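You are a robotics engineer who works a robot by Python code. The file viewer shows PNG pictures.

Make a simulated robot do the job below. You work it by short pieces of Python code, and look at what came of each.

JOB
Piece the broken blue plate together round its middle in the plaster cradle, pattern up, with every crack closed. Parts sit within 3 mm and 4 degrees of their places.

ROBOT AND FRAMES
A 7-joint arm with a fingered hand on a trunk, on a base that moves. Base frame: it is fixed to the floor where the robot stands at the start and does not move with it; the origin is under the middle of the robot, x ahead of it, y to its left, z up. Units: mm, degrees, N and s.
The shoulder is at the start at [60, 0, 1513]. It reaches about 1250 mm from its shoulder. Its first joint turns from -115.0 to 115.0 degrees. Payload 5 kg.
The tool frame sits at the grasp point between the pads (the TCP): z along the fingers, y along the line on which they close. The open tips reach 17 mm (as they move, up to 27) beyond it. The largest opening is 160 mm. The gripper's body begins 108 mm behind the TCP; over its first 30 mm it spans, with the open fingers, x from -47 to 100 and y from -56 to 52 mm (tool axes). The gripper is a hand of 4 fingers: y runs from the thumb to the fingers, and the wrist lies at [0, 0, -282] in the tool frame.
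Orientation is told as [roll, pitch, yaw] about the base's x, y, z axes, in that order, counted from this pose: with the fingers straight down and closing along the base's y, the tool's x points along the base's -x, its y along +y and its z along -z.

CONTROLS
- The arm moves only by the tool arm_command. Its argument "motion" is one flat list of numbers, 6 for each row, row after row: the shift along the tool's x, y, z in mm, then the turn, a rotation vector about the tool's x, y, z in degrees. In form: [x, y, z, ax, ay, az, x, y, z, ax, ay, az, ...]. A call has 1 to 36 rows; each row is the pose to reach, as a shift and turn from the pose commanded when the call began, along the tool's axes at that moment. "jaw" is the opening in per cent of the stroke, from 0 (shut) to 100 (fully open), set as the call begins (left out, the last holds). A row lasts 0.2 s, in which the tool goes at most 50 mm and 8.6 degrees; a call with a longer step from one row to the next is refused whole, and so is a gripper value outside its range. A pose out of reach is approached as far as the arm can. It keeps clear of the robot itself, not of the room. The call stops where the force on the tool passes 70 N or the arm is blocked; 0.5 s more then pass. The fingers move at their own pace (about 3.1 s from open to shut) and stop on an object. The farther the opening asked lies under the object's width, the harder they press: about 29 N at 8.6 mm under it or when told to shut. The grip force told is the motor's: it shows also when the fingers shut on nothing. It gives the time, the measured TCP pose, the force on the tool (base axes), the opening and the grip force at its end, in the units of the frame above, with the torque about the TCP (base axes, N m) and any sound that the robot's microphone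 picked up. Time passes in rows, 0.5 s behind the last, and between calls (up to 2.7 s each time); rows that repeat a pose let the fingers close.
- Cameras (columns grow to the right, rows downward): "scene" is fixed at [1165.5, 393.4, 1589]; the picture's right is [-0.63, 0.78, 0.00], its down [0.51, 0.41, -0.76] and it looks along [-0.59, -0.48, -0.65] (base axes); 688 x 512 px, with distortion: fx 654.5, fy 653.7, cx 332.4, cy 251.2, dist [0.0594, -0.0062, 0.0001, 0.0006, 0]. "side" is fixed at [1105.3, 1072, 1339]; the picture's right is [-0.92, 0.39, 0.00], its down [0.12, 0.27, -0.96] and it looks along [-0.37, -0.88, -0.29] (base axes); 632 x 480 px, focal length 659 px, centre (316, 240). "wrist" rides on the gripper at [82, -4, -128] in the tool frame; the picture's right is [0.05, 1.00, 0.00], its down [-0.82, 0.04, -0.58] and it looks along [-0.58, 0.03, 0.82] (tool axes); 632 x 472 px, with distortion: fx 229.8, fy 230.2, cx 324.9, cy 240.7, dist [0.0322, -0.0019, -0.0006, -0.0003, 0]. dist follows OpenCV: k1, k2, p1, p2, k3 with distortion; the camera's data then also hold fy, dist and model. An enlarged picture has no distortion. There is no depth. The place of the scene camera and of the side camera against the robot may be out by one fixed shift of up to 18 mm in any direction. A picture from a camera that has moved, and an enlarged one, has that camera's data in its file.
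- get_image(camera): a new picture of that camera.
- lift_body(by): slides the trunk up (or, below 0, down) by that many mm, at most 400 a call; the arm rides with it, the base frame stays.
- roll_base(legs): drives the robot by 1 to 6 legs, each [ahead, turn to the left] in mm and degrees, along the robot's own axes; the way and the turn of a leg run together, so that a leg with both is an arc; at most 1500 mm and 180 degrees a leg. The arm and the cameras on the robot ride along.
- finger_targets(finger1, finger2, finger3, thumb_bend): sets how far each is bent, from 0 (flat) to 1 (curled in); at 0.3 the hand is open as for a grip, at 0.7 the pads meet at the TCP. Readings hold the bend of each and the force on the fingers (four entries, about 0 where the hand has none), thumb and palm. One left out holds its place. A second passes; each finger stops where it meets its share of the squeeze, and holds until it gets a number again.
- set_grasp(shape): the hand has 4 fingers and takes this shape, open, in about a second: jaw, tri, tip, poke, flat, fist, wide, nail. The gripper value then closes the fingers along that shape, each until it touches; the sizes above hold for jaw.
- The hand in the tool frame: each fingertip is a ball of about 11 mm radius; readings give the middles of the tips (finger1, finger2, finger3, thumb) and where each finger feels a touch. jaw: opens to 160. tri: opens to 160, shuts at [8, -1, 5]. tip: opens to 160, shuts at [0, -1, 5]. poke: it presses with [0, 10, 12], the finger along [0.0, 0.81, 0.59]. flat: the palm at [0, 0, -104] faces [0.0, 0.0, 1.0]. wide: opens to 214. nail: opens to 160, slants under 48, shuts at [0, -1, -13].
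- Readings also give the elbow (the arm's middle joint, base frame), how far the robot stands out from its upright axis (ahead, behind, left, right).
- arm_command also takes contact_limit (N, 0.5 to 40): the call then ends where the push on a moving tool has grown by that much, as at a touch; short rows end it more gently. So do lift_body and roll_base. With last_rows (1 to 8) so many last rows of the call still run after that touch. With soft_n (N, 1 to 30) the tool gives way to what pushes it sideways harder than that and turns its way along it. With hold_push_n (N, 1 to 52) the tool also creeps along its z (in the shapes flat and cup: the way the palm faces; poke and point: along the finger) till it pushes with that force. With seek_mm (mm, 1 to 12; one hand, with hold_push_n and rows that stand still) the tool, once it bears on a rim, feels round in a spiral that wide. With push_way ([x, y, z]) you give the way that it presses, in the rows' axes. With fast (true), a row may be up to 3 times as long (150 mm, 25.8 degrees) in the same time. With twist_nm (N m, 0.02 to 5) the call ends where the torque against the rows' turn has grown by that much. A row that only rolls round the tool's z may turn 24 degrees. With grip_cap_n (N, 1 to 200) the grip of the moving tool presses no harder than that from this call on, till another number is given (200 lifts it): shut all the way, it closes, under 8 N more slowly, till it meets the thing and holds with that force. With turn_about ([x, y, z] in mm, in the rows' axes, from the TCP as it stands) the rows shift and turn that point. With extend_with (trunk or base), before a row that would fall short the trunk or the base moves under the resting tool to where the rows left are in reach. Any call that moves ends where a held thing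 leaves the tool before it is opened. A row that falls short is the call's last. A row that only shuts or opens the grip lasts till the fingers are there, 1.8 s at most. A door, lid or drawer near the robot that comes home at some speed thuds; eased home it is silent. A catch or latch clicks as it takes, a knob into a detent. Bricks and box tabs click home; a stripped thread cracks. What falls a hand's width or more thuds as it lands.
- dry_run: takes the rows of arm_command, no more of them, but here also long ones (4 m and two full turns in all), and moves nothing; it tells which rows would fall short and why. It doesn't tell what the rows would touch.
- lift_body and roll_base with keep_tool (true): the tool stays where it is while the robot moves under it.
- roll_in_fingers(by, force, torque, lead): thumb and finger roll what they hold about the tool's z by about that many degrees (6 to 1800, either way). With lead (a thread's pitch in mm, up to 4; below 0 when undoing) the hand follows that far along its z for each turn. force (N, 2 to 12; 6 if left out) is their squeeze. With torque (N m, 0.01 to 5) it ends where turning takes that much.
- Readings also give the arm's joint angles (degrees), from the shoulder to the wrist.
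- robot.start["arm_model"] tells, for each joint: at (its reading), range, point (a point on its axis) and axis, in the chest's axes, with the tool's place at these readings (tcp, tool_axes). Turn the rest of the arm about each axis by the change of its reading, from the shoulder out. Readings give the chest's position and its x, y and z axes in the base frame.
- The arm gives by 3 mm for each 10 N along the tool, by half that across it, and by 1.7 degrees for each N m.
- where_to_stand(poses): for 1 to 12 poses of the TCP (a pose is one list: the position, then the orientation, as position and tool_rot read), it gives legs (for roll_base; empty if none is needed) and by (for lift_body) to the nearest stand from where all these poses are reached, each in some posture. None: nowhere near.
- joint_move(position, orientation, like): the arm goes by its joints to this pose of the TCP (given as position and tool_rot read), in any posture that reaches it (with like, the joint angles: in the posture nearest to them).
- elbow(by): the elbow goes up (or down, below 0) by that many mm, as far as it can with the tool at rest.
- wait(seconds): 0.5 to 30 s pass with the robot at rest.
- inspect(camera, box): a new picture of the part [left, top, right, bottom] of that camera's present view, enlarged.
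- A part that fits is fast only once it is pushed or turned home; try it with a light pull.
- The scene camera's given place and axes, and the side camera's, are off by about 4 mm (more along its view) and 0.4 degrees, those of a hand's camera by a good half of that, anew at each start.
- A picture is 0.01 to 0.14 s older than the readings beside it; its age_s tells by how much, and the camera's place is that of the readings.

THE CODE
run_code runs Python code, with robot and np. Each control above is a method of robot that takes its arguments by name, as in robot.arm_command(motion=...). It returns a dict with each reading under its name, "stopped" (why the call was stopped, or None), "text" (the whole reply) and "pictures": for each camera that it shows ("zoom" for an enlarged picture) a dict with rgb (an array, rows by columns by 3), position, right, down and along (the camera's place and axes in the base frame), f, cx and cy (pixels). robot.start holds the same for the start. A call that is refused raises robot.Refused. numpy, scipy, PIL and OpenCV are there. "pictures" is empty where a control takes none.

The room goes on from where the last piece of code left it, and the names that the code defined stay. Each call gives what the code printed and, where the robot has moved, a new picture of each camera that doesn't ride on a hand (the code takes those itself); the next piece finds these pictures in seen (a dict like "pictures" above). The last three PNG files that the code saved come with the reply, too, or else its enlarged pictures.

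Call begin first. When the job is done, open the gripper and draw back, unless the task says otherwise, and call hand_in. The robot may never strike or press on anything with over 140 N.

Request:
begin()

```text
The code runs in /workdir/runs/start0.
time: 0.0
position: [454.6, -386.8, 1113.1]
tool_rot: [0.1, 0.0, 0.1]
contact_force: [0.1, -0.4, 0.3]
ft_torque: [-0.01, -0.02, -0.02]
gripper_width: 160.0
grip_force: 0.0
shape: jaw
bend: [0.3, 0.3, 0.3, 0.3]
finger forces: [0.1, 0.0, 0.0, 0.0, 0.0, 0.0]
fingertips: [[30.2, 90.5, 7.0], [0.0, 89.9, 6.5], [-30.2, 90.0, 7.0], [0.1, -92.0, 3.8]]
joint angles: [51.3, 46.8, 8.1, 118.5, -21.9, 16.0, -114.6]
elbow: [307.8, -302.8, 1820.5]
trunk travel left (down, up): [-868.0, 122.0]
robot x, y, heading: [2.3, 1.3, 0.0]
stands out: [519.0, 310.0, 350.0, 495.0]
chest position: [-0.1, -0.5, 1516.6]
chest axes: [[1.0, 0.0, -0.0001], [0.0, 1.0, 0.0001], [0.0001, -0.0001, 1.0]]
at 0 s; pictures: scene, side
```

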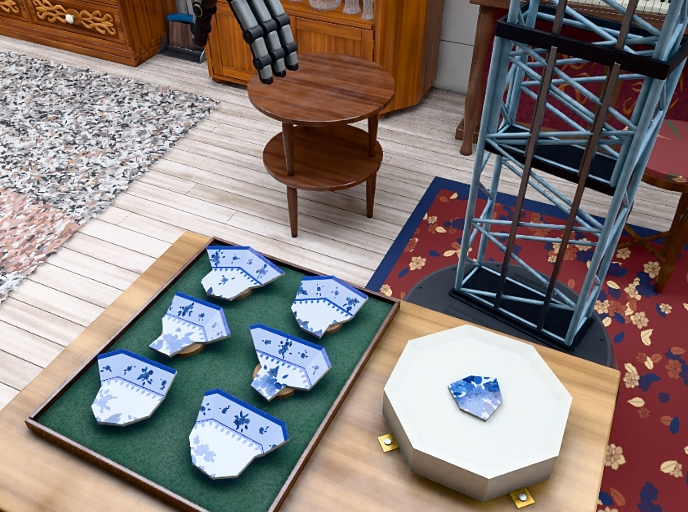

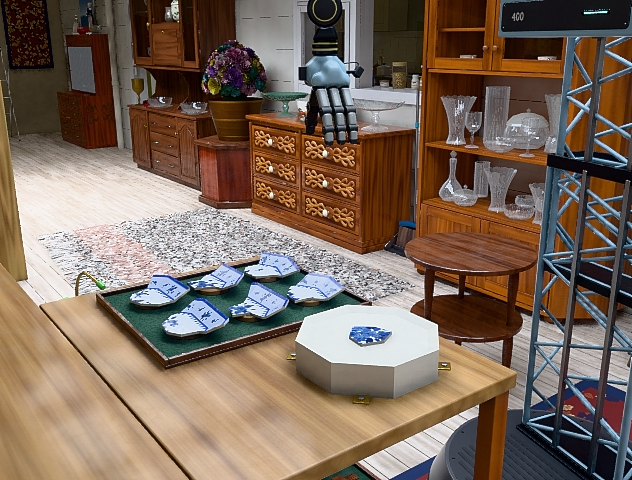

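```python
import pickle, os
from PIL import Image
print(robot.start.keys())
print(robot.start['text'] if 'text' in robot.start else '')
print(robot.start['arm_model'])
for k,v in robot.start['pictures'].items():
    print(k,{a:b for a,b in v.items() if a!='rgb'})
r=robot.inspect(camera='scene',box=[20,230,410,512]); Image.fromarray(r['pictures']['zoom']['rgb']).save('a.png'); print(r['text'], r['pictures']['zoom']['rgb'].shape)
r=robot.inspect(camera='scene',box=[370,310,600,512]); Image.fromarray(r['pictures']['zoom']['rgb']).save('b.png')
r=robot.inspect(camera='side',box=[90,240,460,420]); Image.fromarray(r['pictures']['zoom']['rgb']).save('c.png')
```

```text
dict_keys(['stopped', 'text', 'time', 'position', 'tool_rot', 'contact_force', 'ft_torque', 'gripper_width', 'grip_force', 'shape', 'bend', 'finger forces', 'fingertips', 'joint angles', 'elbow', 'trunk travel left (down, up)', 'robot x, y, heading', 'stands out', 'chest position', 'chest axes', 'pictures', 'arm_model'])
time: 0.0
position: [454.6, -386.8, 1113.1]
tool_rot: [0.1, 0.0, 0.1]
contact_force: [0.1, -0.4, 0.3]
ft_torque: [-0.01, -0.02, -0.02]
gripper_width: 160.0
grip_force: 0.0
shape: jaw
bend: [0.3, 0.3, 0.3, 0.3]
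finger forces: [0.1, 0.0, 0.0, 0.0, 0.0, 0.0]
fingertips: [[30.2, 90.5, 7.0], [0.0, 89.9, 6.5], [-30.2, 90.0, 7.0], [0.1, -92.0, 3.8]]
joint angles: [51.3, 46.8, 8.1, 118.5, -21.9, 16.0, -114.6]
elbow: [307.8, -302.8, 1820.5]
trunk travel left (down, up): [-868.0, 122.0]
robot x, y, heading: [2.3, 1.3, 0.0]
stands out: [519.0, 310.0, 350.0, 495.0]
chest position: [-0.1, -0.5, 1516.6]
chest axes: [[1.0, 0.0, -0.0001], [0.0, 1.0, 0.0001], [0.0001, -0.0001, 1.0]]
{'at': [51.31, 46.82, 8.13, 118.54, -21.94, 16.03, -114.56], 'range': [[-112.0, 112.0], [-18.0, 155.0], [-147.0, 147.0], [2.0, 147.0], [-164.0, 164.0], [-115.0, 115.0], [-172.0, 172.0]], 'point': [[59.9, 0.2, -103.9], [59.9, 0.2, -3.9], [128.2, -85.0, 98.6], [310.5, -302.9, 306.5], [375.9, -350.6, 175.9], [454.6, -386.6, -125.3], [454.6, -386.6, -195.3]], 'axis': [[0.0001, -0.0001, -1.0], [0.7805, 0.6251, 0.0], [0.4558, -0.5691, 0.6843], [0.7122, 0.6944, 0.1031], [0.2512, -0.1149, -0.9611], [0.4156, 0.9096, -0.0001], [0.0, -0.0001, -1.0]], 'slides': [False, False, False, False, False, False, False], 'tcp': [454.6, -386.6, -407.0], 'tool_axes': [[-1.0, -0.0001, 0.0], [-0.0001, 1.0, -0.0001], [0.0, -0.0001, -1.0]]}
scene {'position': array([1165.5,  393.4, 1589. ]), 'right': array([-0.6292,  0.7772,  0.    ]), 'down': array([ 0.5076,  0.411 , -0.7573]), 'along': array([-0.5886, -0.4765, -0.6531]), 'f': 654.5, 'cx': 332.4, 'cy': 251.2, 'fy': 653.7, 'dist': array([ 0.0594, -0.0062,  0.0001,  0.0006,  0.    ]), 'model': 'radial', 'age_s': 0.025}
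wrist {'position': array([ 373. , -392. , 1241.1]), 'right': array([-5.180e-02,  9.987e-01,  7.000e-04]), 'down': array([0.8158, 0.042 , 0.5768]), 'along': array([ 0.576 ,  0.0305, -0.8168]), 'f': 229.8, 'cx': 324.9, 'cy': 240.7, 'fy': 230.2, 'dist': array([ 0.0322, -0.0019, -0.0006, -0.0003,  0.    ]), 'model': 'radial', 'age_s': 0.035}
side {'position': array([1105.3, 1072. , 1339. ]), 'right': array([-0.92 ,  0.392,  0.   ]), 'down': array([ 0.1153,  0.2705, -0.9558]), 'along': array([-0.3747, -0.8793, -0.294 ]), 'f': 659.4, 'cx': 316.0, 'cy': 240.0, 'age_s': 0.047}
1.78 times; it has an f, cx and cy of its own (510, 688, 3)
at 0 s; pictures: a.png, b.png, c.png
```

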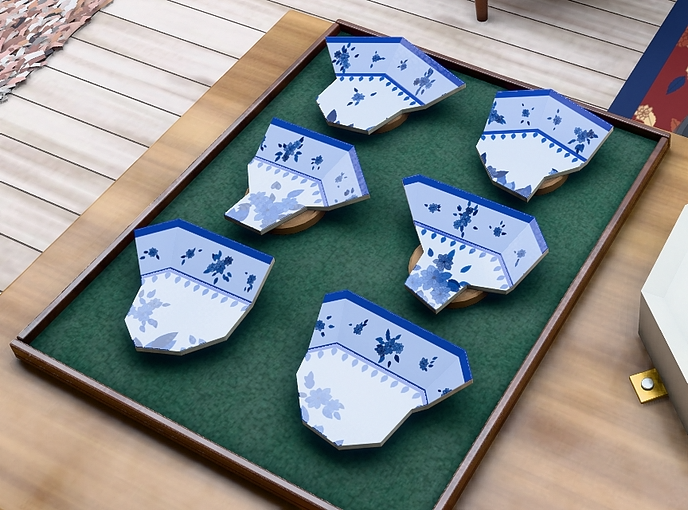

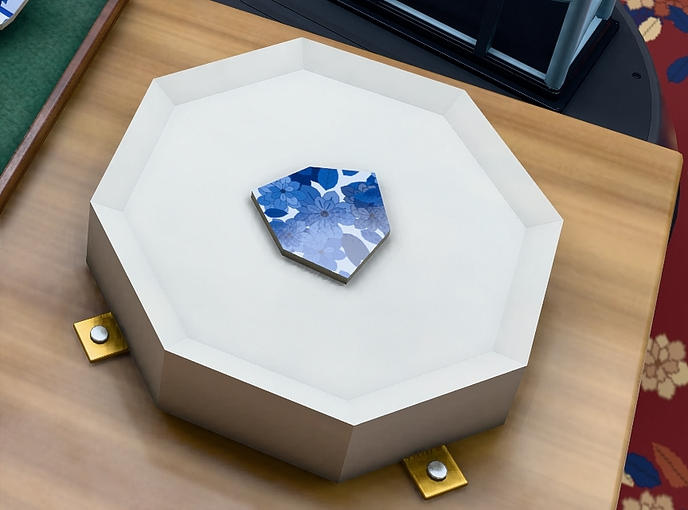

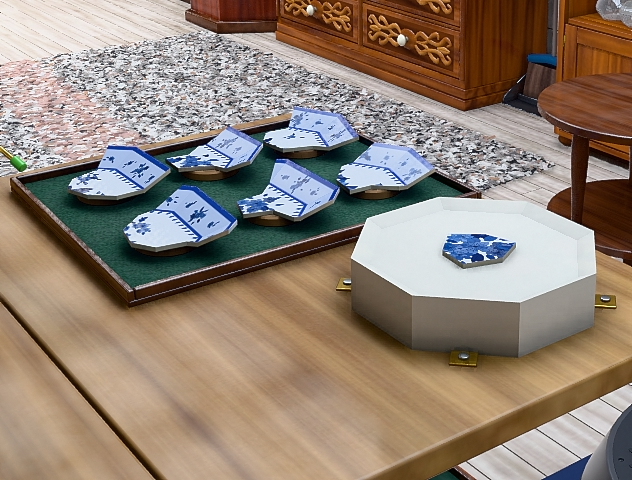

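```python
import cv2
from scipy.spatial.transform import Rotation as Rot
from PIL import ImageDraw
np.set_printoptions(precision=2,suppress=True,linewidth=160)
def ray(c,uv):
    uv=np.atleast_2d(np.array(uv,float))
    fy=c.get('fy',c['f'])
    if 'dist' in c and c['dist'] is not None:
        K=np.array([[c['f'],0,c['cx']],[0,fy,c['cy']],[0,0,1.]])
        n=cv2.undistortPointsIter(uv.reshape(-1,1,2),K,np.array(c['dist']),None,None,(3,50,1e-9)).reshape(-1,2)
    else:
        n=np.c_[(uv[:,0]-c['cx'])/c['f'],(uv[:,1]-c['cy'])/fy]
    d=n[:,:1]*c['right']+n[:,1:]*c['down']+c['along']
    return d/np.linalg.norm(d,axis=1,keepdims=True)
def proj(c,P):
    P=np.atleast_2d(np.array(P,float))-c['position']
    M=np.linalg.inv(np.c_[c['right'],c['down'],c['along']])
    q=P@M.T
    x=q[:,0]/q[:,2];y=q[:,1]/q[:,2]
    if 'dist' in c and c['dist'] is not None:
        k1,k2,p1,p2,k3=c['dist'];r2=x*x+y*y;s=1+k1*r2+k2*r2**2+k3*r2**3
        x,y=x*s+2*p1*x*y+p2*(r2+2*x*x),y*s+p1*(r2+2*y*y)+2*p2*x*y
    return np.c_[c['cx']+c['f']*x,c['cy']+c.get('fy',c['f'])*y]
def onz(c,uv,z):
    d=ray(c,uv);t=(z-c['position'][2])/d[:,2]
    return c['position']+d*t[:,None]
def tri(obs):
    A=np.zeros((3,3));b=np.zeros(3)
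    for c,uv in obs:
        d=ray(c,uv)[0];M=np.eye(3)-np.outer(d,d);A+=M;b+=M@c['position']
    P=np.linalg.solve(A,b)
    return P,[float(np.linalg.norm(np.cross(P-c['position'],ray(c,uv)[0]))) for c,uv in obs]
def zoom(cam,box):
    return robot.inspect(camera=cam,box=[float(x) for x in box])['pictures']['zoom']
def save(c,n):
    Image.fromarray(c['rgb'] if isinstance(c,dict) else c).save(n)
S=robot.start['pictures']['scene'];D=robot.start['pictures']['side']
for a,b in [((487.7,478.5),(394,367.5)),((558,455.5),(438.5,349)),((383.5,389.5),(296,342)),((523,498),(361,399)),((388,441.5),(292,355))]:
    print(tri([(S,a),(D,b)]))
print(tri([(S,(26,423)),(D,(96,293))]))
w=robot.get_image(camera='wrist')['pictures']['wrist'];save(w,'a.png')
z1=zoom('scene',[415,345,535,440]);save(z1,'b.png')
z2=zoom('scene',[180,380,300,490]);save(z2,'c.png')
print({a:b for a,b in z1.items() if a!='rgb'})
```

```text
(array([664.51, 271.59, 835.98]), [33.17501598598587, 33.17501598598577])
(array([619.76, 330.6 , 886.88]), [28.359247759441846, 28.359247759441843])
(array([706.42,  94.8 , 842.53]), [23.574925784268505, 23.574925784268743])
(array([704.91, 312.53, 835.69]), [5.771883193976778, 5.771883193976907])
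(array([746.18, 141.92, 835.73]), [6.9051113134972955, 6.905111313497132])
(array([1023.51, -242.82,  846.57]), [4.079481901635331, 4.079481901635245])
{'position': array([1165.5,  393.4, 1589. ]), 'right': array([-0.63,  0.78,  0.  ]), 'down': array([ 0.51,  0.41, -0.76]), 'along': array([-0.59, -0.48, -0.65]), 'f': 3522.3, 'cx': -418.2, 'cy': -501.8, 'age_s': 0.025}
at 0 s; pictures: a.png, b.png, c.png
```

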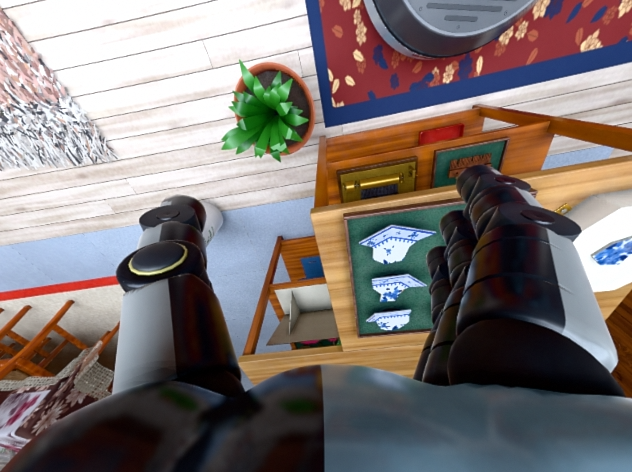

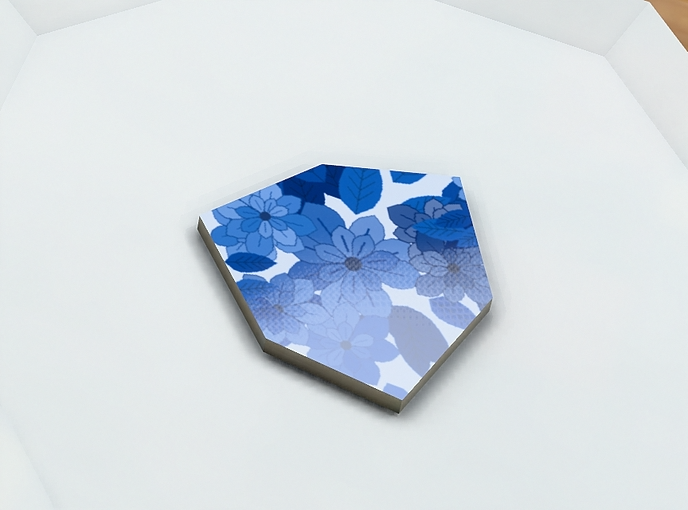

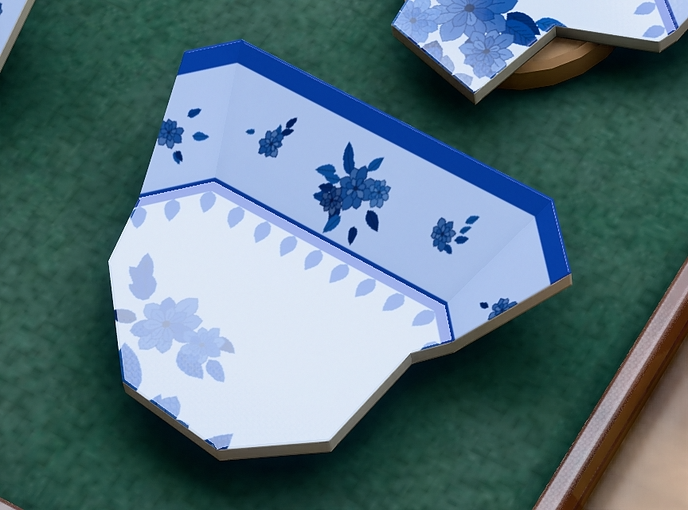

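```python
cs={'A':(243,271),'B':(328,304),'C':(190,324),'D':(290,361),'E':(134,387),'F':(239,433),'M':(475,397)}
ZS={}
for k,(u,v) in cs.items():
    ZS[k]=zoom('scene',[u-57,v-43,u+57,v+43] if k!='F' else [u-64,v-49,u+64,v+49])
for k,n in zip('ABC','abc'): save(ZS[k],n+'.png')
```

```text
at 0 s; pictures: a.png, b.png, c.png
```

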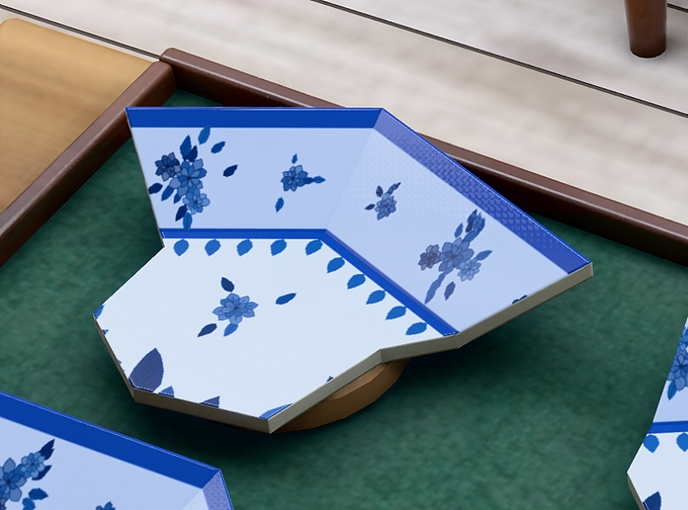

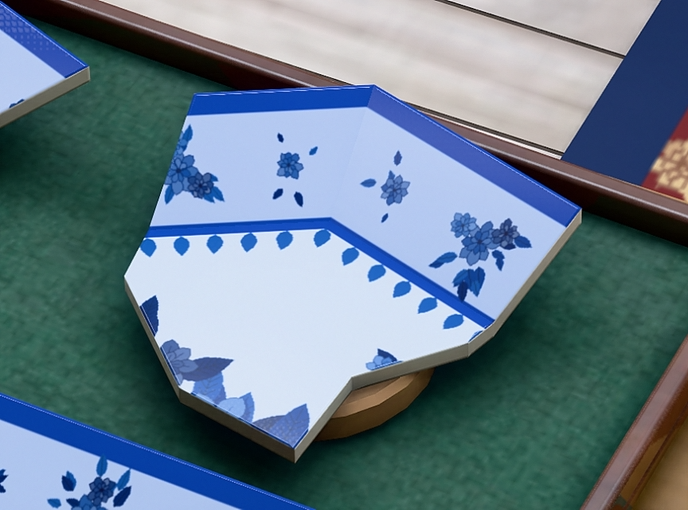

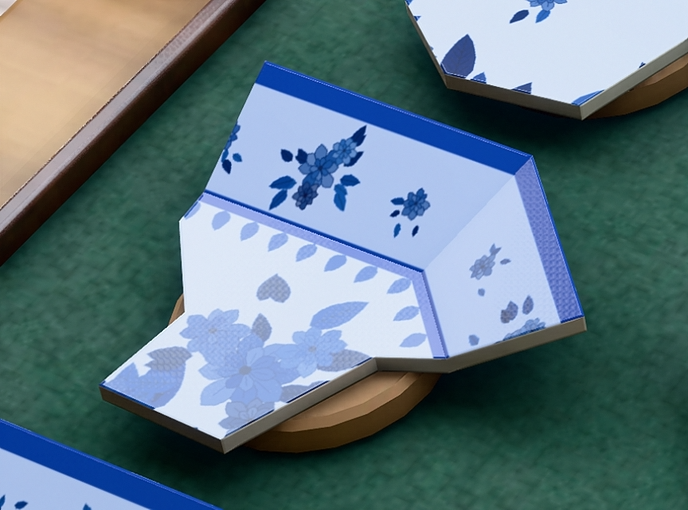

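```python
for k,n in zip('DEF','abc'): save(ZS[k],n+'.png')
```

```text
at 0 s; pictures: a.png, b.png, c.png
```

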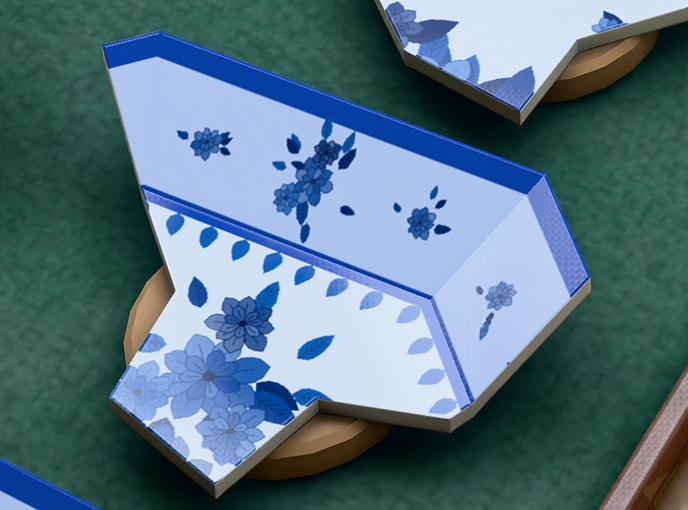

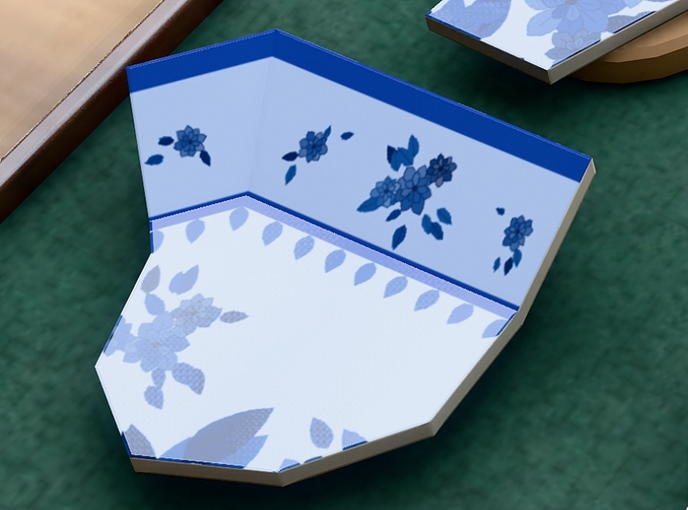

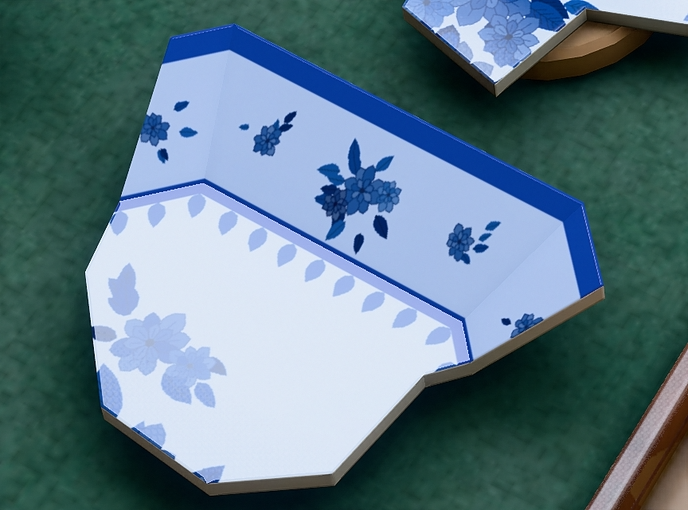

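```python
cd={'A':(271,267),'B':(316,288),'C':(217,279),'D':(260,302),'E':(160,292),'F':(195,320),'M':(370,335)}
ZD={}
for k,(u,v) in cd.items():
    ZD[k]=zoom('side',[u-52,v-39,u+52,v+39])
def grid(ims,nc):
    h=max(i.shape[0] for i in ims);w=max(i.shape[1] for i in ims)
    nr=-(-len(ims)//nc);o=np.zeros((nr*h,nc*w,3),np.uint8)
    for n,i in enumerate(ims): o[n//nc*h:n//nc*h+i.shape[0],n%nc*w:n%nc*w+i.shape[1]]=i
    return o
save(grid([ZD[k]['rgb'] for k in 'ABCD'],2),'a.png')
save(grid([ZD[k]['rgb'] for k in 'EFM'],2),'b.png')
save(ZS['M'],'c.png')
print(ZD['A']['rgb'].shape)
```

```text
(480, 632, 3)
at 0 s; pictures: a.png, b.png, c.png
```

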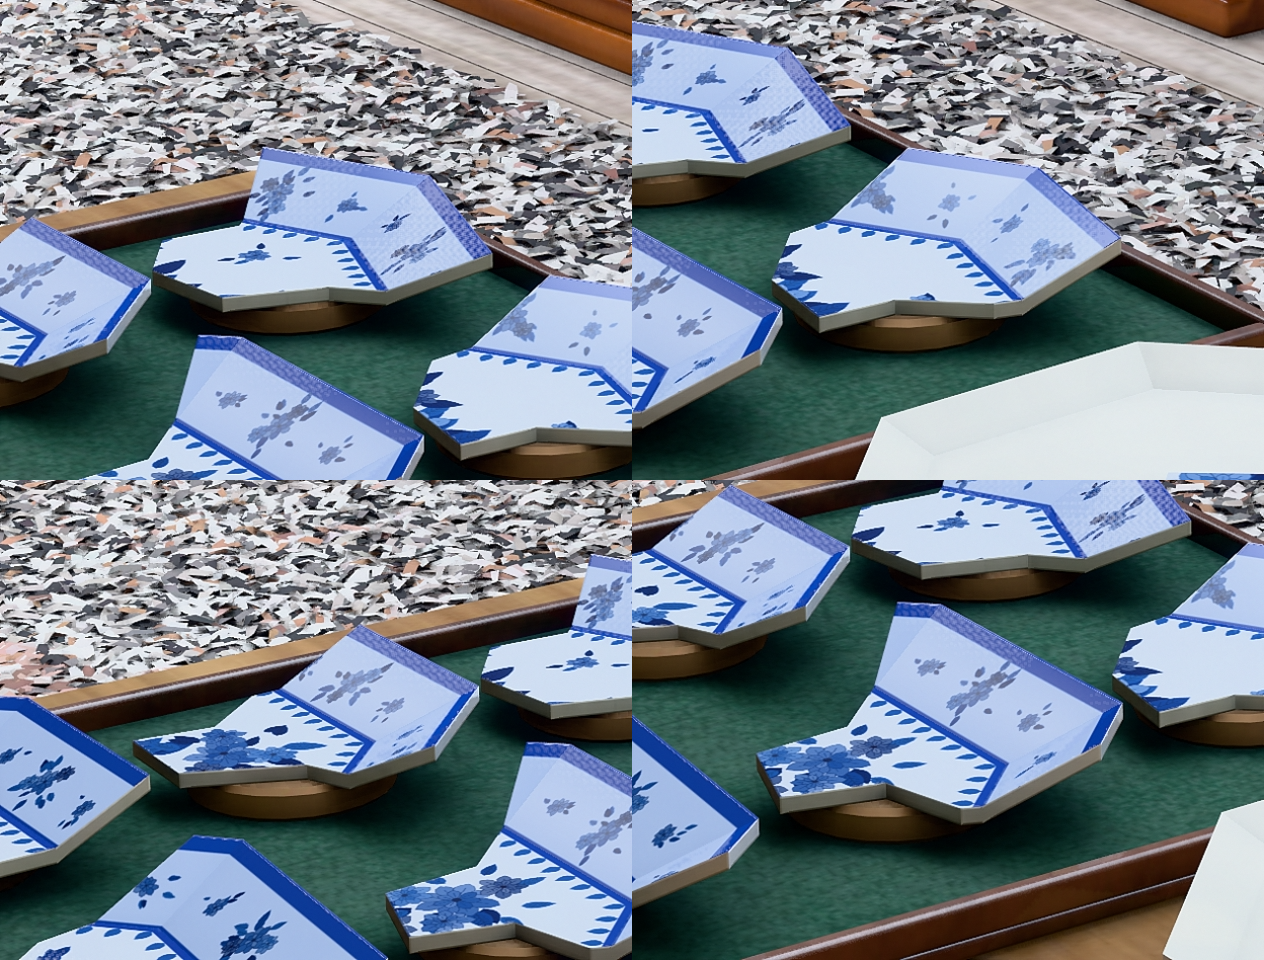

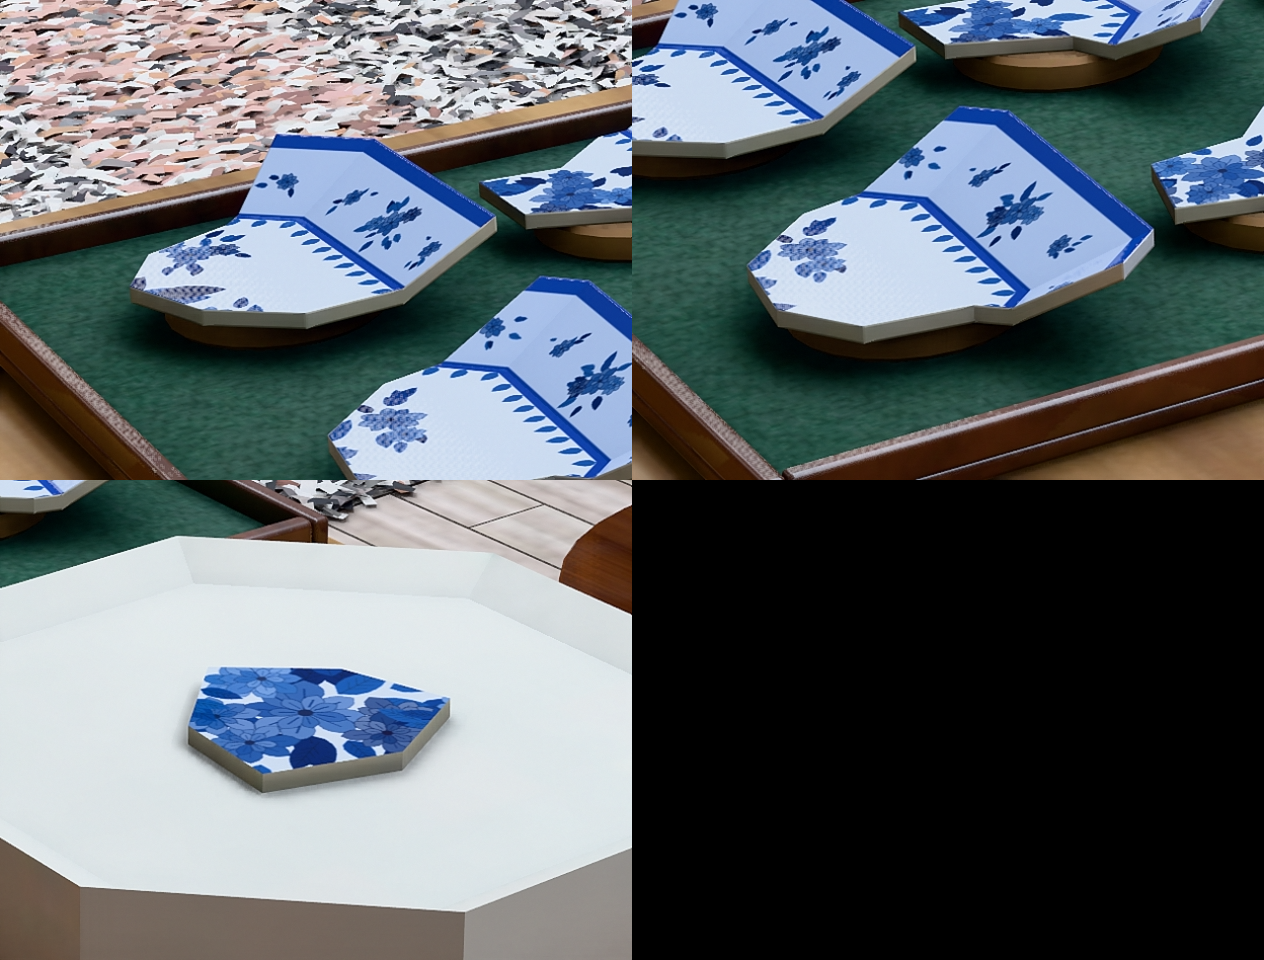

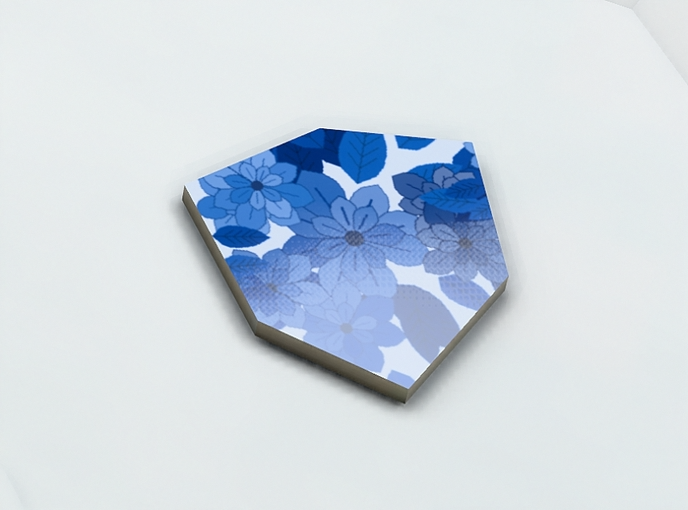

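```python
import time
PS={
'A':dict(rl=(126,108),c1=(382,108),rr=(592,263),fr=(458,336),r1=(381,349),ir=(270,420),il=(132,388),l1=(94,316),l2=(164,247),fl=(160,229),f1=(326,229)),
'B':dict(rl=(193,95),c1=(372,85),rr=(581,209),fr=(495,322),r2=(468,344),r1=(352,377),ir=(296,449),il=(179,388),l1=(125,277),fl=(147,228),f1=(331,218)),
'C':dict(rl=(266,61),c1=(533,155),rr=(585,317),fr=(447,359),r1=(374,358),ir=(223,439),il=(101,386),l1=(185,313),l2=(179,221),fl=(204,191),f1=(424,270)),
'D':dict(rl=(103,45),c1=(160,31),c2=(545,174),rr=(590,278),fr=(472,404),r2=(450,420),r1=(318,399),ir=(215,485),il=(110,397),l1=(174,290),fl=(143,186),f2=(434,298)),
'E':dict(rl=(127,67),c1=(277,29),rr=(593,159),fr=(519,310),r1=(432,423),ir=(281,473),il=(131,458),l1=(95,366),l2=(151,252),fl=(149,220),f1=(248,192)),
'F':dict(rl=(170,37),c1=(235,25),c2=(583,202),rr=(603,286),fr=(471,362),r2=(425,375),r1=(333,473),ir=(208,483),il=(102,406),l1=(85,271),fl=(120,200),f1=(205,180),f2=(466,318)),
'M':dict(m0=(184,186),m1=(321,128),m2=(472,142),m3=(508,278),m4=(408,389),m5=(257,320))}
PD={'A':dict(rl=(263,148),c1=(421,174),rr=(492,251),fr=(388,291),r1=(329,288),ir=(223,297),il=(153,273),l1=(162,237),fl=(243,221),f1=(353,239)),
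'B':dict(rl=(904-632,149),c1=(1032-632,168),rr=(1120-632,238),fr=(1024-632,299),r1=(896-632,300),ir=(819-632,318),il=(772-632,285),f1=(961-632,238)),
'C':dict(rl=(352,626-480),c1=(478,685-480),rr=(436,746-480),fr=(352,773-480),r1=(307,765-480),ir=(179,774-480),il=(133,741-480),f1=(375,740-480)),
'D':dict(rl=(897-632,602-480),c1=(935-632,603-480),c2=(1122-632,703-480),rr=(1101-632,745-480),r1=(886-632,783-480),ir=(781-632,797-480),il=(756-632,753-480),f2=(1006-632,764-480)),
'E':dict(rl=(276,135),c1=(372,139),rr=(496,217),fr=(405,289),r1=(306,313),ir=(204,313),il=(131,289),f1=(304,217)),
'F':dict(rl=(958-632,107),c1=(1006-632,111),c2=(1153-632,229),rr=(1124-632,264),r2=(974-632,307),r1=(863-632,326),ir=(777-632,312),il=(748-632,266),f1=(928-632,198)),
'M':dict(m0=(208,187),m1=(343,189),m2=(450,219),m3=(402,274),m4=(263,294),m5=(188,249))}
for k in PD:
    for n in PD[k]:
        P,e=tri([(ZS[k],PS[k][n]),(ZD[k],PD[k][n])]);print(k,n,P,round(e[0],1))
```

```text
A rl [ 648.53 -303.69  869.41] 5.6
A c1 [ 606.65 -243.28  872.92] 6.7
A rr [ 615.06 -154.41  872.17] 5.3
A fr [ 645.57 -177.19  853.85] 5.2
A r1 [ 662.54 -190.31  853.21] 5.7
A ir [ 700.9  -193.66  853.96] 5.4
A il [ 714.25 -233.34  851.55] 5.4
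A l1 [ 703.07 -259.54  854.95] 5.0
A fl [ 666.6  -273.61  852.36] 6.0
A f1 [ 636.9  -236.96  852.83] 5.5
B rl [ 606.21 -125.38  871.65] 6.1
B c1 [573.83 -89.8  872.4 ] 6.4
B rr [575.73 -17.73 872.61] 5.7
B fr [608.55 -20.15 855.54] 5.5
B r1 [645.98 -37.31 854.59] 5.4
B ir [674.13 -32.65 854.73] 5.7
B il [675.67 -70.45 852.38] 5.9
B f1 [606.08 -77.12 855.79] 5.5
C rl [ 753.34 -257.14  870.4 ] 6.7
C c1 [ 732.02 -177.22  870.98] 5.4
C rr [ 761.95 -127.48  870.27] 5.1
C fr [ 783.36 -156.64  853.29] 4.8
C r1 [ 794.64 -171.4   852.75] 5.1
C ir [ 835.84 -180.58  852.52] 5.4
C il [ 843.41 -217.4   852.46] 5.2
C f1 [ 767.57 -182.64  854.06] 5.4
D rl [ 733.56 -118.18  871.06] 5.5
D c1 [ 722.87 -109.18  872.63] 6.0
D c2 [697.09  -5.71 871.7 ] 5.4
D rr [714.68  22.58 871.43] 5.2
D r1 [771.45 -12.9  854.33] 5.2
D ir [804.02 -14.97 854.24] 5.0
D il [801.42 -51.03 854.22] 5.2
D f2 [733.19 -10.63 855.52] 5.7
E rl [ 905.84 -247.7   868.15] 5.2
E c1 [ 876.57 -228.42  869.24] 5.4
E rr [ 854.61 -138.61  869.47] 5.0
E fr [ 886.8  -130.88  852.27] 4.8
E r1 [ 919.67 -121.53  852.89] 4.9
E ir [ 948.63 -138.54  850.98] 4.9
E il [ 967.09 -167.86  850.92] 4.7
E f1 [ 904.93 -207.5   852.2 ] 4.9
F rl [853.92 -81.19 870.06] 5.2
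F c1 [841.29 -70.45 870.85] 5.4
F c2 [824.65  35.22 871.25] 5.1
F rr [838.77  54.57 870.69] 4.9
F r2 [876.38  29.69 853.59] 5.1
F r1 [908.59  31.16 854.02] 4.9
F ir [928.52   9.56 852.69] 5.1
F il [930.45 -24.92 852.86] 4.9
F f1 [871.13 -52.34 853.59] 4.9
M m0 [650.31 168.96 881.45] 5.2
M m1 [616.85 184.59 881.57] 5.3
M m2 [599.4  213.25 881.9 ] 5.5
M m3 [627.3  237.28 881.44] 5.4
M m4 [666.61 234.48 881.75] 5.2
M m5 [671.06 199.98 880.44] 5.6
at 0 s; pictures: none, as the robot has not moved
```

```python
def zof(n,z0): return z0+(18 if n in('rl','rr','c1','c2') else 0)
G={k:{n:onz(ZS[k],uv,zof(n,852) if k!='M' else 880.5)[0] for n,uv in PS[k].items()} for k in PS}
def seg(k,names):
    out=[]
    for a,b in zip(names[:-1],names[1:]):
        d=G[k][b]-G[k][a];out.append((round(float(np.hypot(*d[:2])),1),round(float(np.degrees(np.arctan2(d[1],d[0]))),1)))
    return out
for k in 'ABCDEF':
    L=[n for n in['il','l1','l2','fl','rl'] if n in G[k]];Rr=[n for n in['ir','r1','r2','fr','rr'] if n in G[k]]
    print(k,'inner',seg(k,['il','ir']),'\n  L',seg(k,L),'\n  R',seg(k,Rr),'\n  rim',seg(k,[n for n in['rl','c1','c2','rr'] if n in G[k]]))
print(seg('M',['m0','m1','m2','m3','m4','m5','m0']))
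def topview(c,z,cx,cy,half,sc=4):
    xs=np.arange(-half,half,1/sc)
    X,Y=np.meshgrid(cx+xs,cy-xs)
    uv=proj(c,np.c_[X.ravel(),Y.ravel(),np.full(X.size,z)]).astype(np.float32)
    return cv2.remap(c['rgb'],uv[:,0].reshape(X.shape),uv[:,1].reshape(X.shape),cv2.INTER_LINEAR)
ims=[]
for k in 'ABCDEFM':
    c=np.mean(list(G[k].values()),0);ims.append(topview(ZS[k],852 if k!='M' else 880.5,c[0],c[1],80,2.5))
save(grid(ims,4),'a.png')
```

```text
A inner [(40.7, 111.5)] 
  L [(31.9, -113.8), (32.2, -169.6), (7.9, -124.9), (33.9, -120.3)] 
  R [(38.6, 174.3), (21.3, 143.0), (38.4, 144.1)] 
  rim [(73.3, 129.0), (91.4, 83.2)]
B inner [(36.8, 94.5)] 
  L [(42.6, -119.3), (18.9, -156.4), (34.9, -160.6)] 
  R [(28.3, -170.7), (32.2, 150.1), (10.6, 176.5), (32.8, 175.1)] 
  rim [(48.7, 133.7), (72.8, 87.9)]
C inner [(37.7, 102.0)] 
  L [(29.2, -174.7), (32.9, -127.3), (11.6, -163.4), (33.1, -165.2)] 
  R [(42.1, 167.6), (18.3, 128.0), (36.7, 125.6)] 
  rim [(82.7, 104.2), (59.2, 58.7)]
D inner [(36.4, 85.6)] 
  L [(34.2, -162.2), (34.2, -123.4), (32.5, -120.6)] 
  R [(33.1, 176.6), (31.7, 118.0), (6.8, 171.6), (35.8, 168.6)] 
  rim [(14.6, 147.9), (107.8, 103.2), (33.8, 57.8)]
E inner [(34.7, 122.5)] 
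  L [(28.8, -110.0), (32.4, -148.5), (9.8, -123.5), (32.9, -124.2)] 
  R [(33.5, 152.2), (33.9, -164.6), (33.0, -167.2)] 
  rim [(35.1, 148.8), (92.4, 103.5)]
F inner [(34.7, 93.3)] 
  L [(38.8, -125.7), (21.4, -155.7), (38.1, -155.5)] 
  R [(29.2, 134.1), (32.4, -177.7), (11.4, 147.1), (33.6, 145.2)] 
  rim [(16.7, 142.2), (107.2, 98.9), (24.6, 53.4)]
[(37.3, 155.1), (34.0, 122.2), (37.5, 40.3), (39.6, -4.2), (34.7, -81.8), (37.9, -123.9)]
at 0 s; pictures: a.png
```

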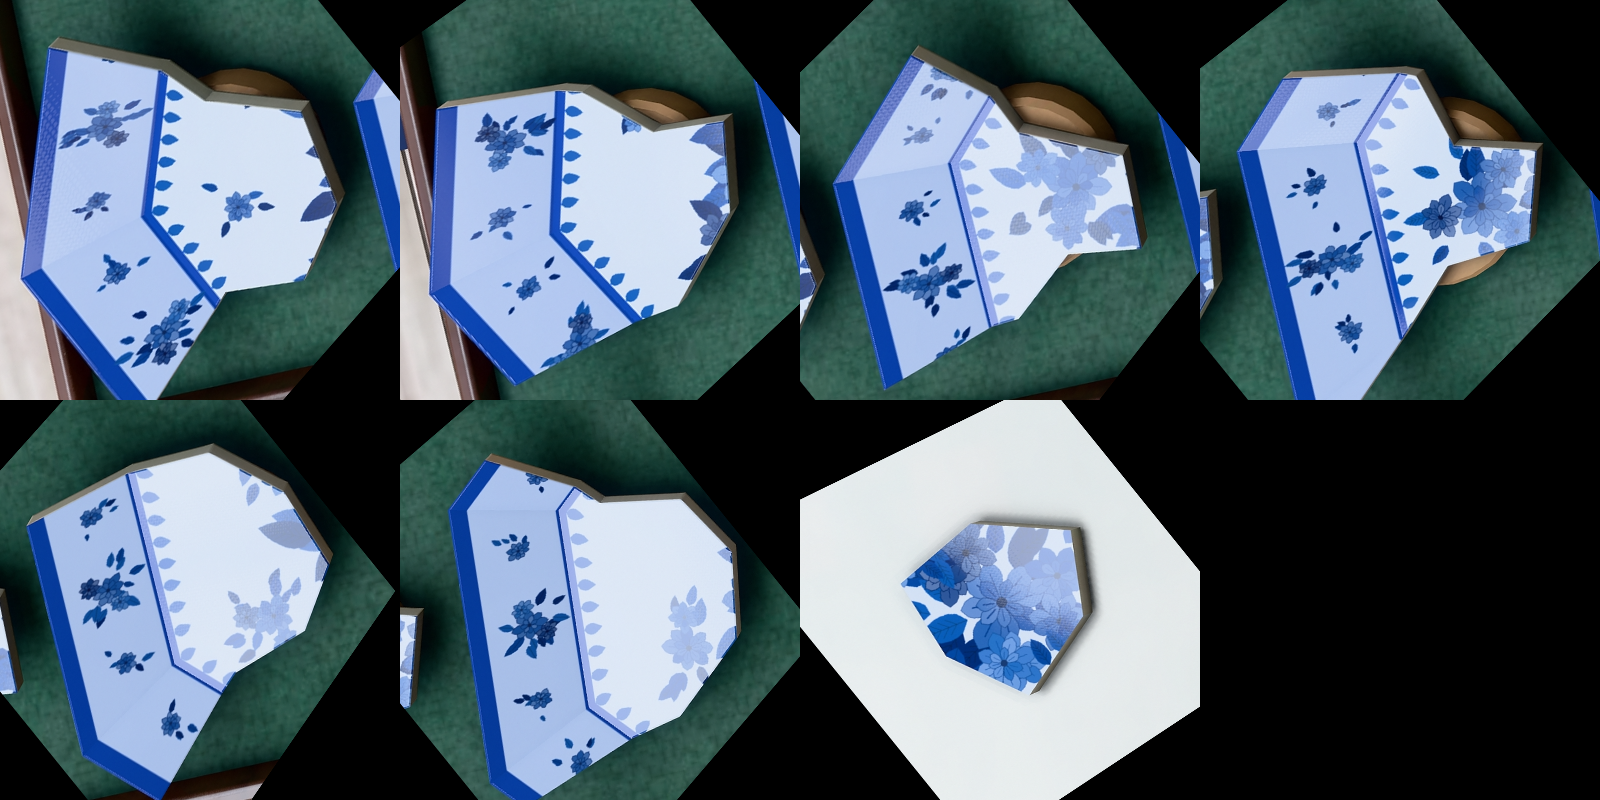

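```python
R0=np.diag([-1.,1,-1])
def RM(rpy): return Rot.from_euler('xyz',rpy,degrees=True).as_matrix()@R0
def RPY(R): return Rot.from_matrix(R@R0).as_euler('xyz',degrees=True)
st={'r':robot.start}
def upd(r):
    st['r']=r;return r
def pose(r=None):
    r=r or st['r'];return np.array(r['position'],float),RM(r['tool_rot'])
def brief(r=None):
    r=r or st['r']
    print('t',r['time'],'p',r['position'],'rot',r['tool_rot'],'F',r['contact_force'],'T',r['ft_torque'],'w',r['gripper_width'],'g',r['grip_force'],'stop',r['stopped'],'q',r['joint angles'])
    for l in r['text'].split('\n'):
        if 'sound' in l.lower() or 'short' in l.lower(): print('  !!',l)
def rows_to(p0,Rr0,p1,R1,step=30,astep=6):
    dp=Rr0.T@(np.array(p1)-p0);rv=Rot.from_matrix(Rr0.T@R1).as_rotvec(degrees=True)
    n=int(max(1,np.ceil(np.linalg.norm(dp)/step),np.ceil(np.linalg.norm(rv)/astep)))
    return [list(dp*(i+1)/n)+list(rv*(i+1)/n) for i in range(n)]
def move(p1,R1=None,step=30,astep=6,hold=0,quiet=False,**kw):
    for it in range(6):
        p0,Rr0=pose()
        if R1 is None: R1=Rr0
        rows=rows_to(p0,Rr0,p1,R1,step,astep)
        last=len(rows)+hold<=36
        rows=rows+[rows[-1]]*hold if last else rows[:min(36,len(rows)-1)]
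        r=upd(robot.arm_command(motion=[float(x) for row in rows for x in row],**kw))
        if last or r['stopped']: break
    if not quiet: brief()
    return r
def pic(cam): return robot.get_image(camera=cam)['pictures'][cam]
def zoomat(cam,P,half_mm,base=None):
    c=base or (S if cam=='scene' else D if cam=='side' else pic('wrist'))
    uv=proj(c,P)[0];h,w=c['rgb'].shape[:2]
    hw=max(half_mm*c['f']/np.linalg.norm(np.array(P)-c['position']),w/12);hh=hw*h/w
    u=np.clip(uv[0],hw,w-hw);v=np.clip(uv[1],hh,h-hh)
    return zoom(cam,[u-hw,v-hh,u+hw,v+hh])
r=move([640,-100,1130],RM([0,0,0]))
print(r['text']);print(r['pictures'].keys())
save(pic('wrist'),'a.png')
```

```text
t 3.8 p [639.4, -98.9, 1130.6] rot [0.1, 0.0, 0.1] F [0.4, 0.0, 0.2] T [0.0, 0.02, 0.03] w 160.0 g 0.1 stop None q [14.5, 46.5, 5.9, 113.8, -12.4, 20.3, -88.8]
time: 3.8
position: [639.4, -98.9, 1130.6]
tool_rot: [0.1, 0.0, 0.1]
contact_force: [0.4, 0.0, 0.2]
ft_torque: [0.0, 0.02, 0.03]
gripper_width: 160.0
grip_force: 0.1
shape: jaw
bend: [0.3, 0.3, 0.3, 0.3]
finger forces: [0.1, 0.1, 0.0, 0.0, 0.0, 0.0]
fingertips: [[29.9, 90.3, 7.0], [-0.1, 90.7, 6.3], [-30.3, 89.9, 6.4], [0.1, -92.0, 3.8]]
joint angles: [14.5, 46.5, 5.9, 113.8, -12.4, 20.3, -88.8]
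elbow: [442.4, -93.1, 1829.0]
joints allow a turn about the tool's z of: [330.0, -130.0]
trunk travel left (down, up): [-868.0, 122.0]
robot x, y, heading: [2.3, 1.3, 0.0]
stands out: [692.0, 310.0, 350.0, 350.0]
chest position: [-0.3, -0.3, 1516.9]
chest axes: [[1.0, 0.0001, 0.0001], [-0.0001, 1.0, 0.0], [-0.0001, 0.0, 1.0]]
dict_keys([])
at 4 s; pictures: scene, side, a.png
```

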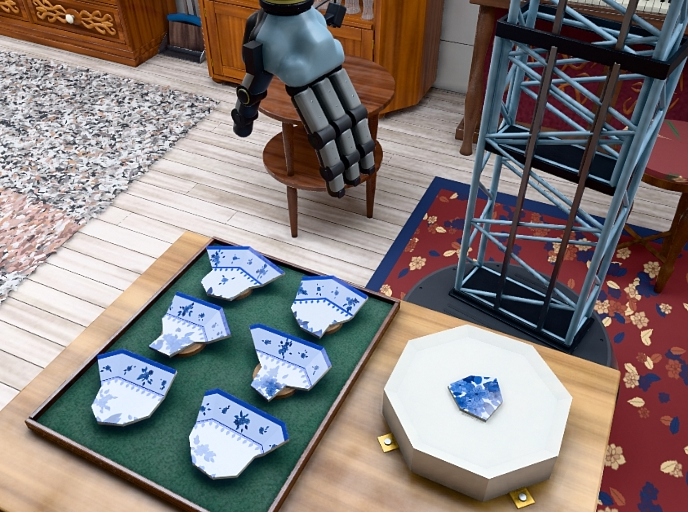

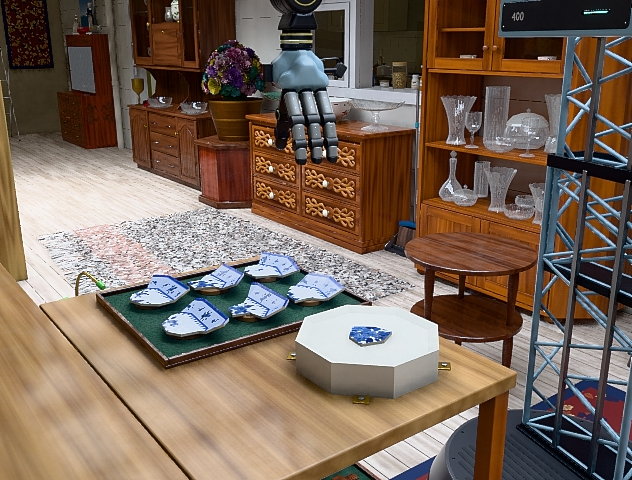

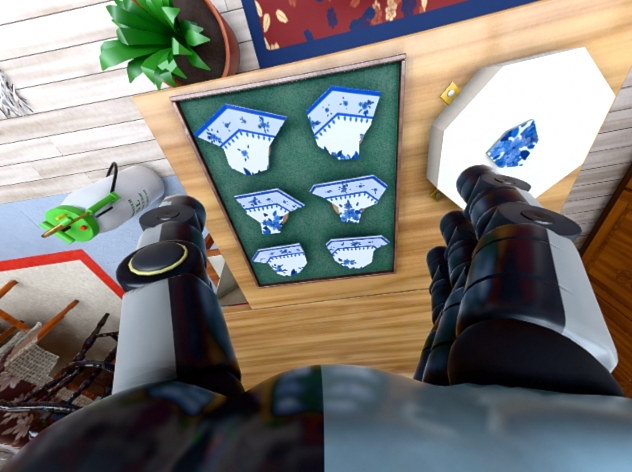

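```python
CEN={k:np.mean(list(G[k].values()),0) for k in G}
WV=[]
def wshots(keys):
    w=pic('wrist');r=st['r']
    for k in keys:
        uv=proj(w,CEN[k])[0]
        if 30<uv[0]<600 and 20<uv[1]<370:
            z=zoomat('wrist',CEN[k],105 if k!='M' else 60,w);WV.append(dict(k=k,c=z,p=pose(r)[0],R=pose(r)[1],w=w))
    return w
wshots('ABCDEFM')
save(grid([v['c']['rgb'] for v in WV],3),'a.png')
move([700,-30,1130],RM([0,0,68]),jaw=8,hold=4)
r=upd(robot.wait(seconds=2));print(r['text'])
ims=[zoomat('side',[700,-30,1200],150)['rgb']]
for sh in ['tri','tip','nail']:
    upd(robot.set_grasp(shape=sh));r=upd(robot.arm_command(motion=[0]*6*16,jaw=6));print(sh,r['gripper_width'],r['bend'],r['fingertips'])
    ims.append(zoomat('side',[700,-30,1200],150)['rgb'])
save(grid(ims,2),'b.png')
```

```text
t 7.1 p [701.4, -29.4, 1129.5] rot [0.0, 0.4, 67.6] F [-0.5, 0.7, 0.2] T [-0.03, 0.0, 0.01] w 14.8 g 0.0 stop None q [19.1, 51.9, 21.6, 105.3, -36.2, 30.0, -130.6]
time: 9.1
position: [701.5, -29.4, 1129.5]
tool_rot: [0.0, 0.2, 67.6]
contact_force: [0.9, -0.7, 0.3]
mean force: [-0.08, -0.03, -0.09]
ft_torque: [0.05, 0.02, -0.02]
gripper_width: 14.7
grip_force: 0.1
shape: jaw
bend: [0.67, 0.67, 0.67, 0.66]
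finger forces: [0.1, 0.1, 0.0, 0.0, 0.1, 0.0]
fingertips: [[30.6, 17.2, 5.8], [-0.4, 16.4, 5.9], [-29.8, 17.0, 6.3], [0.1, -20.0, 4.1]]
joint angles: [19.1, 51.9, 21.6, 105.3, -36.2, 30.0, -130.6]
elbow: [460.3, -121.8, 1789.4]
trunk travel left (down, up): [-868.0, 122.0]
robot x, y, heading: [2.3, 1.3, 0.0]
stands out: [778.0, 310.0, 350.0, 350.0]
chest position: [0.0, -0.3, 1516.9]
chest axes: [[1.0, 0.0, -0.0001], [0.0, 1.0, 0.0], [0.0001, 0.0, 1.0]]
tri 9.5 [0.68, 0.68, 0.02, 0.68] [[29.8, 15.5, 5.7], [0.0, 15.3, 5.9], [-31.1, 122.1, -12.9], [0.4, -16.6, 4.3]]
tip 10.1 [0.02, 0.68, 0.01, 0.67] [[30.0, 123.9, -14.5], [0.0, 14.9, 5.9], [-30.4, 125.2, -14.6], [0.1, -17.6, 3.6]]
nail 9.3 [0.02, 0.73, 0.03, 0.59] [[29.8, 123.7, -14.8], [-0.1, 15.0, -12.0], [-30.7, 122.2, -11.5], [-0.1, -18.8, -13.3]]
at 31 s; pictures: scene, side, a.png, b.png
```

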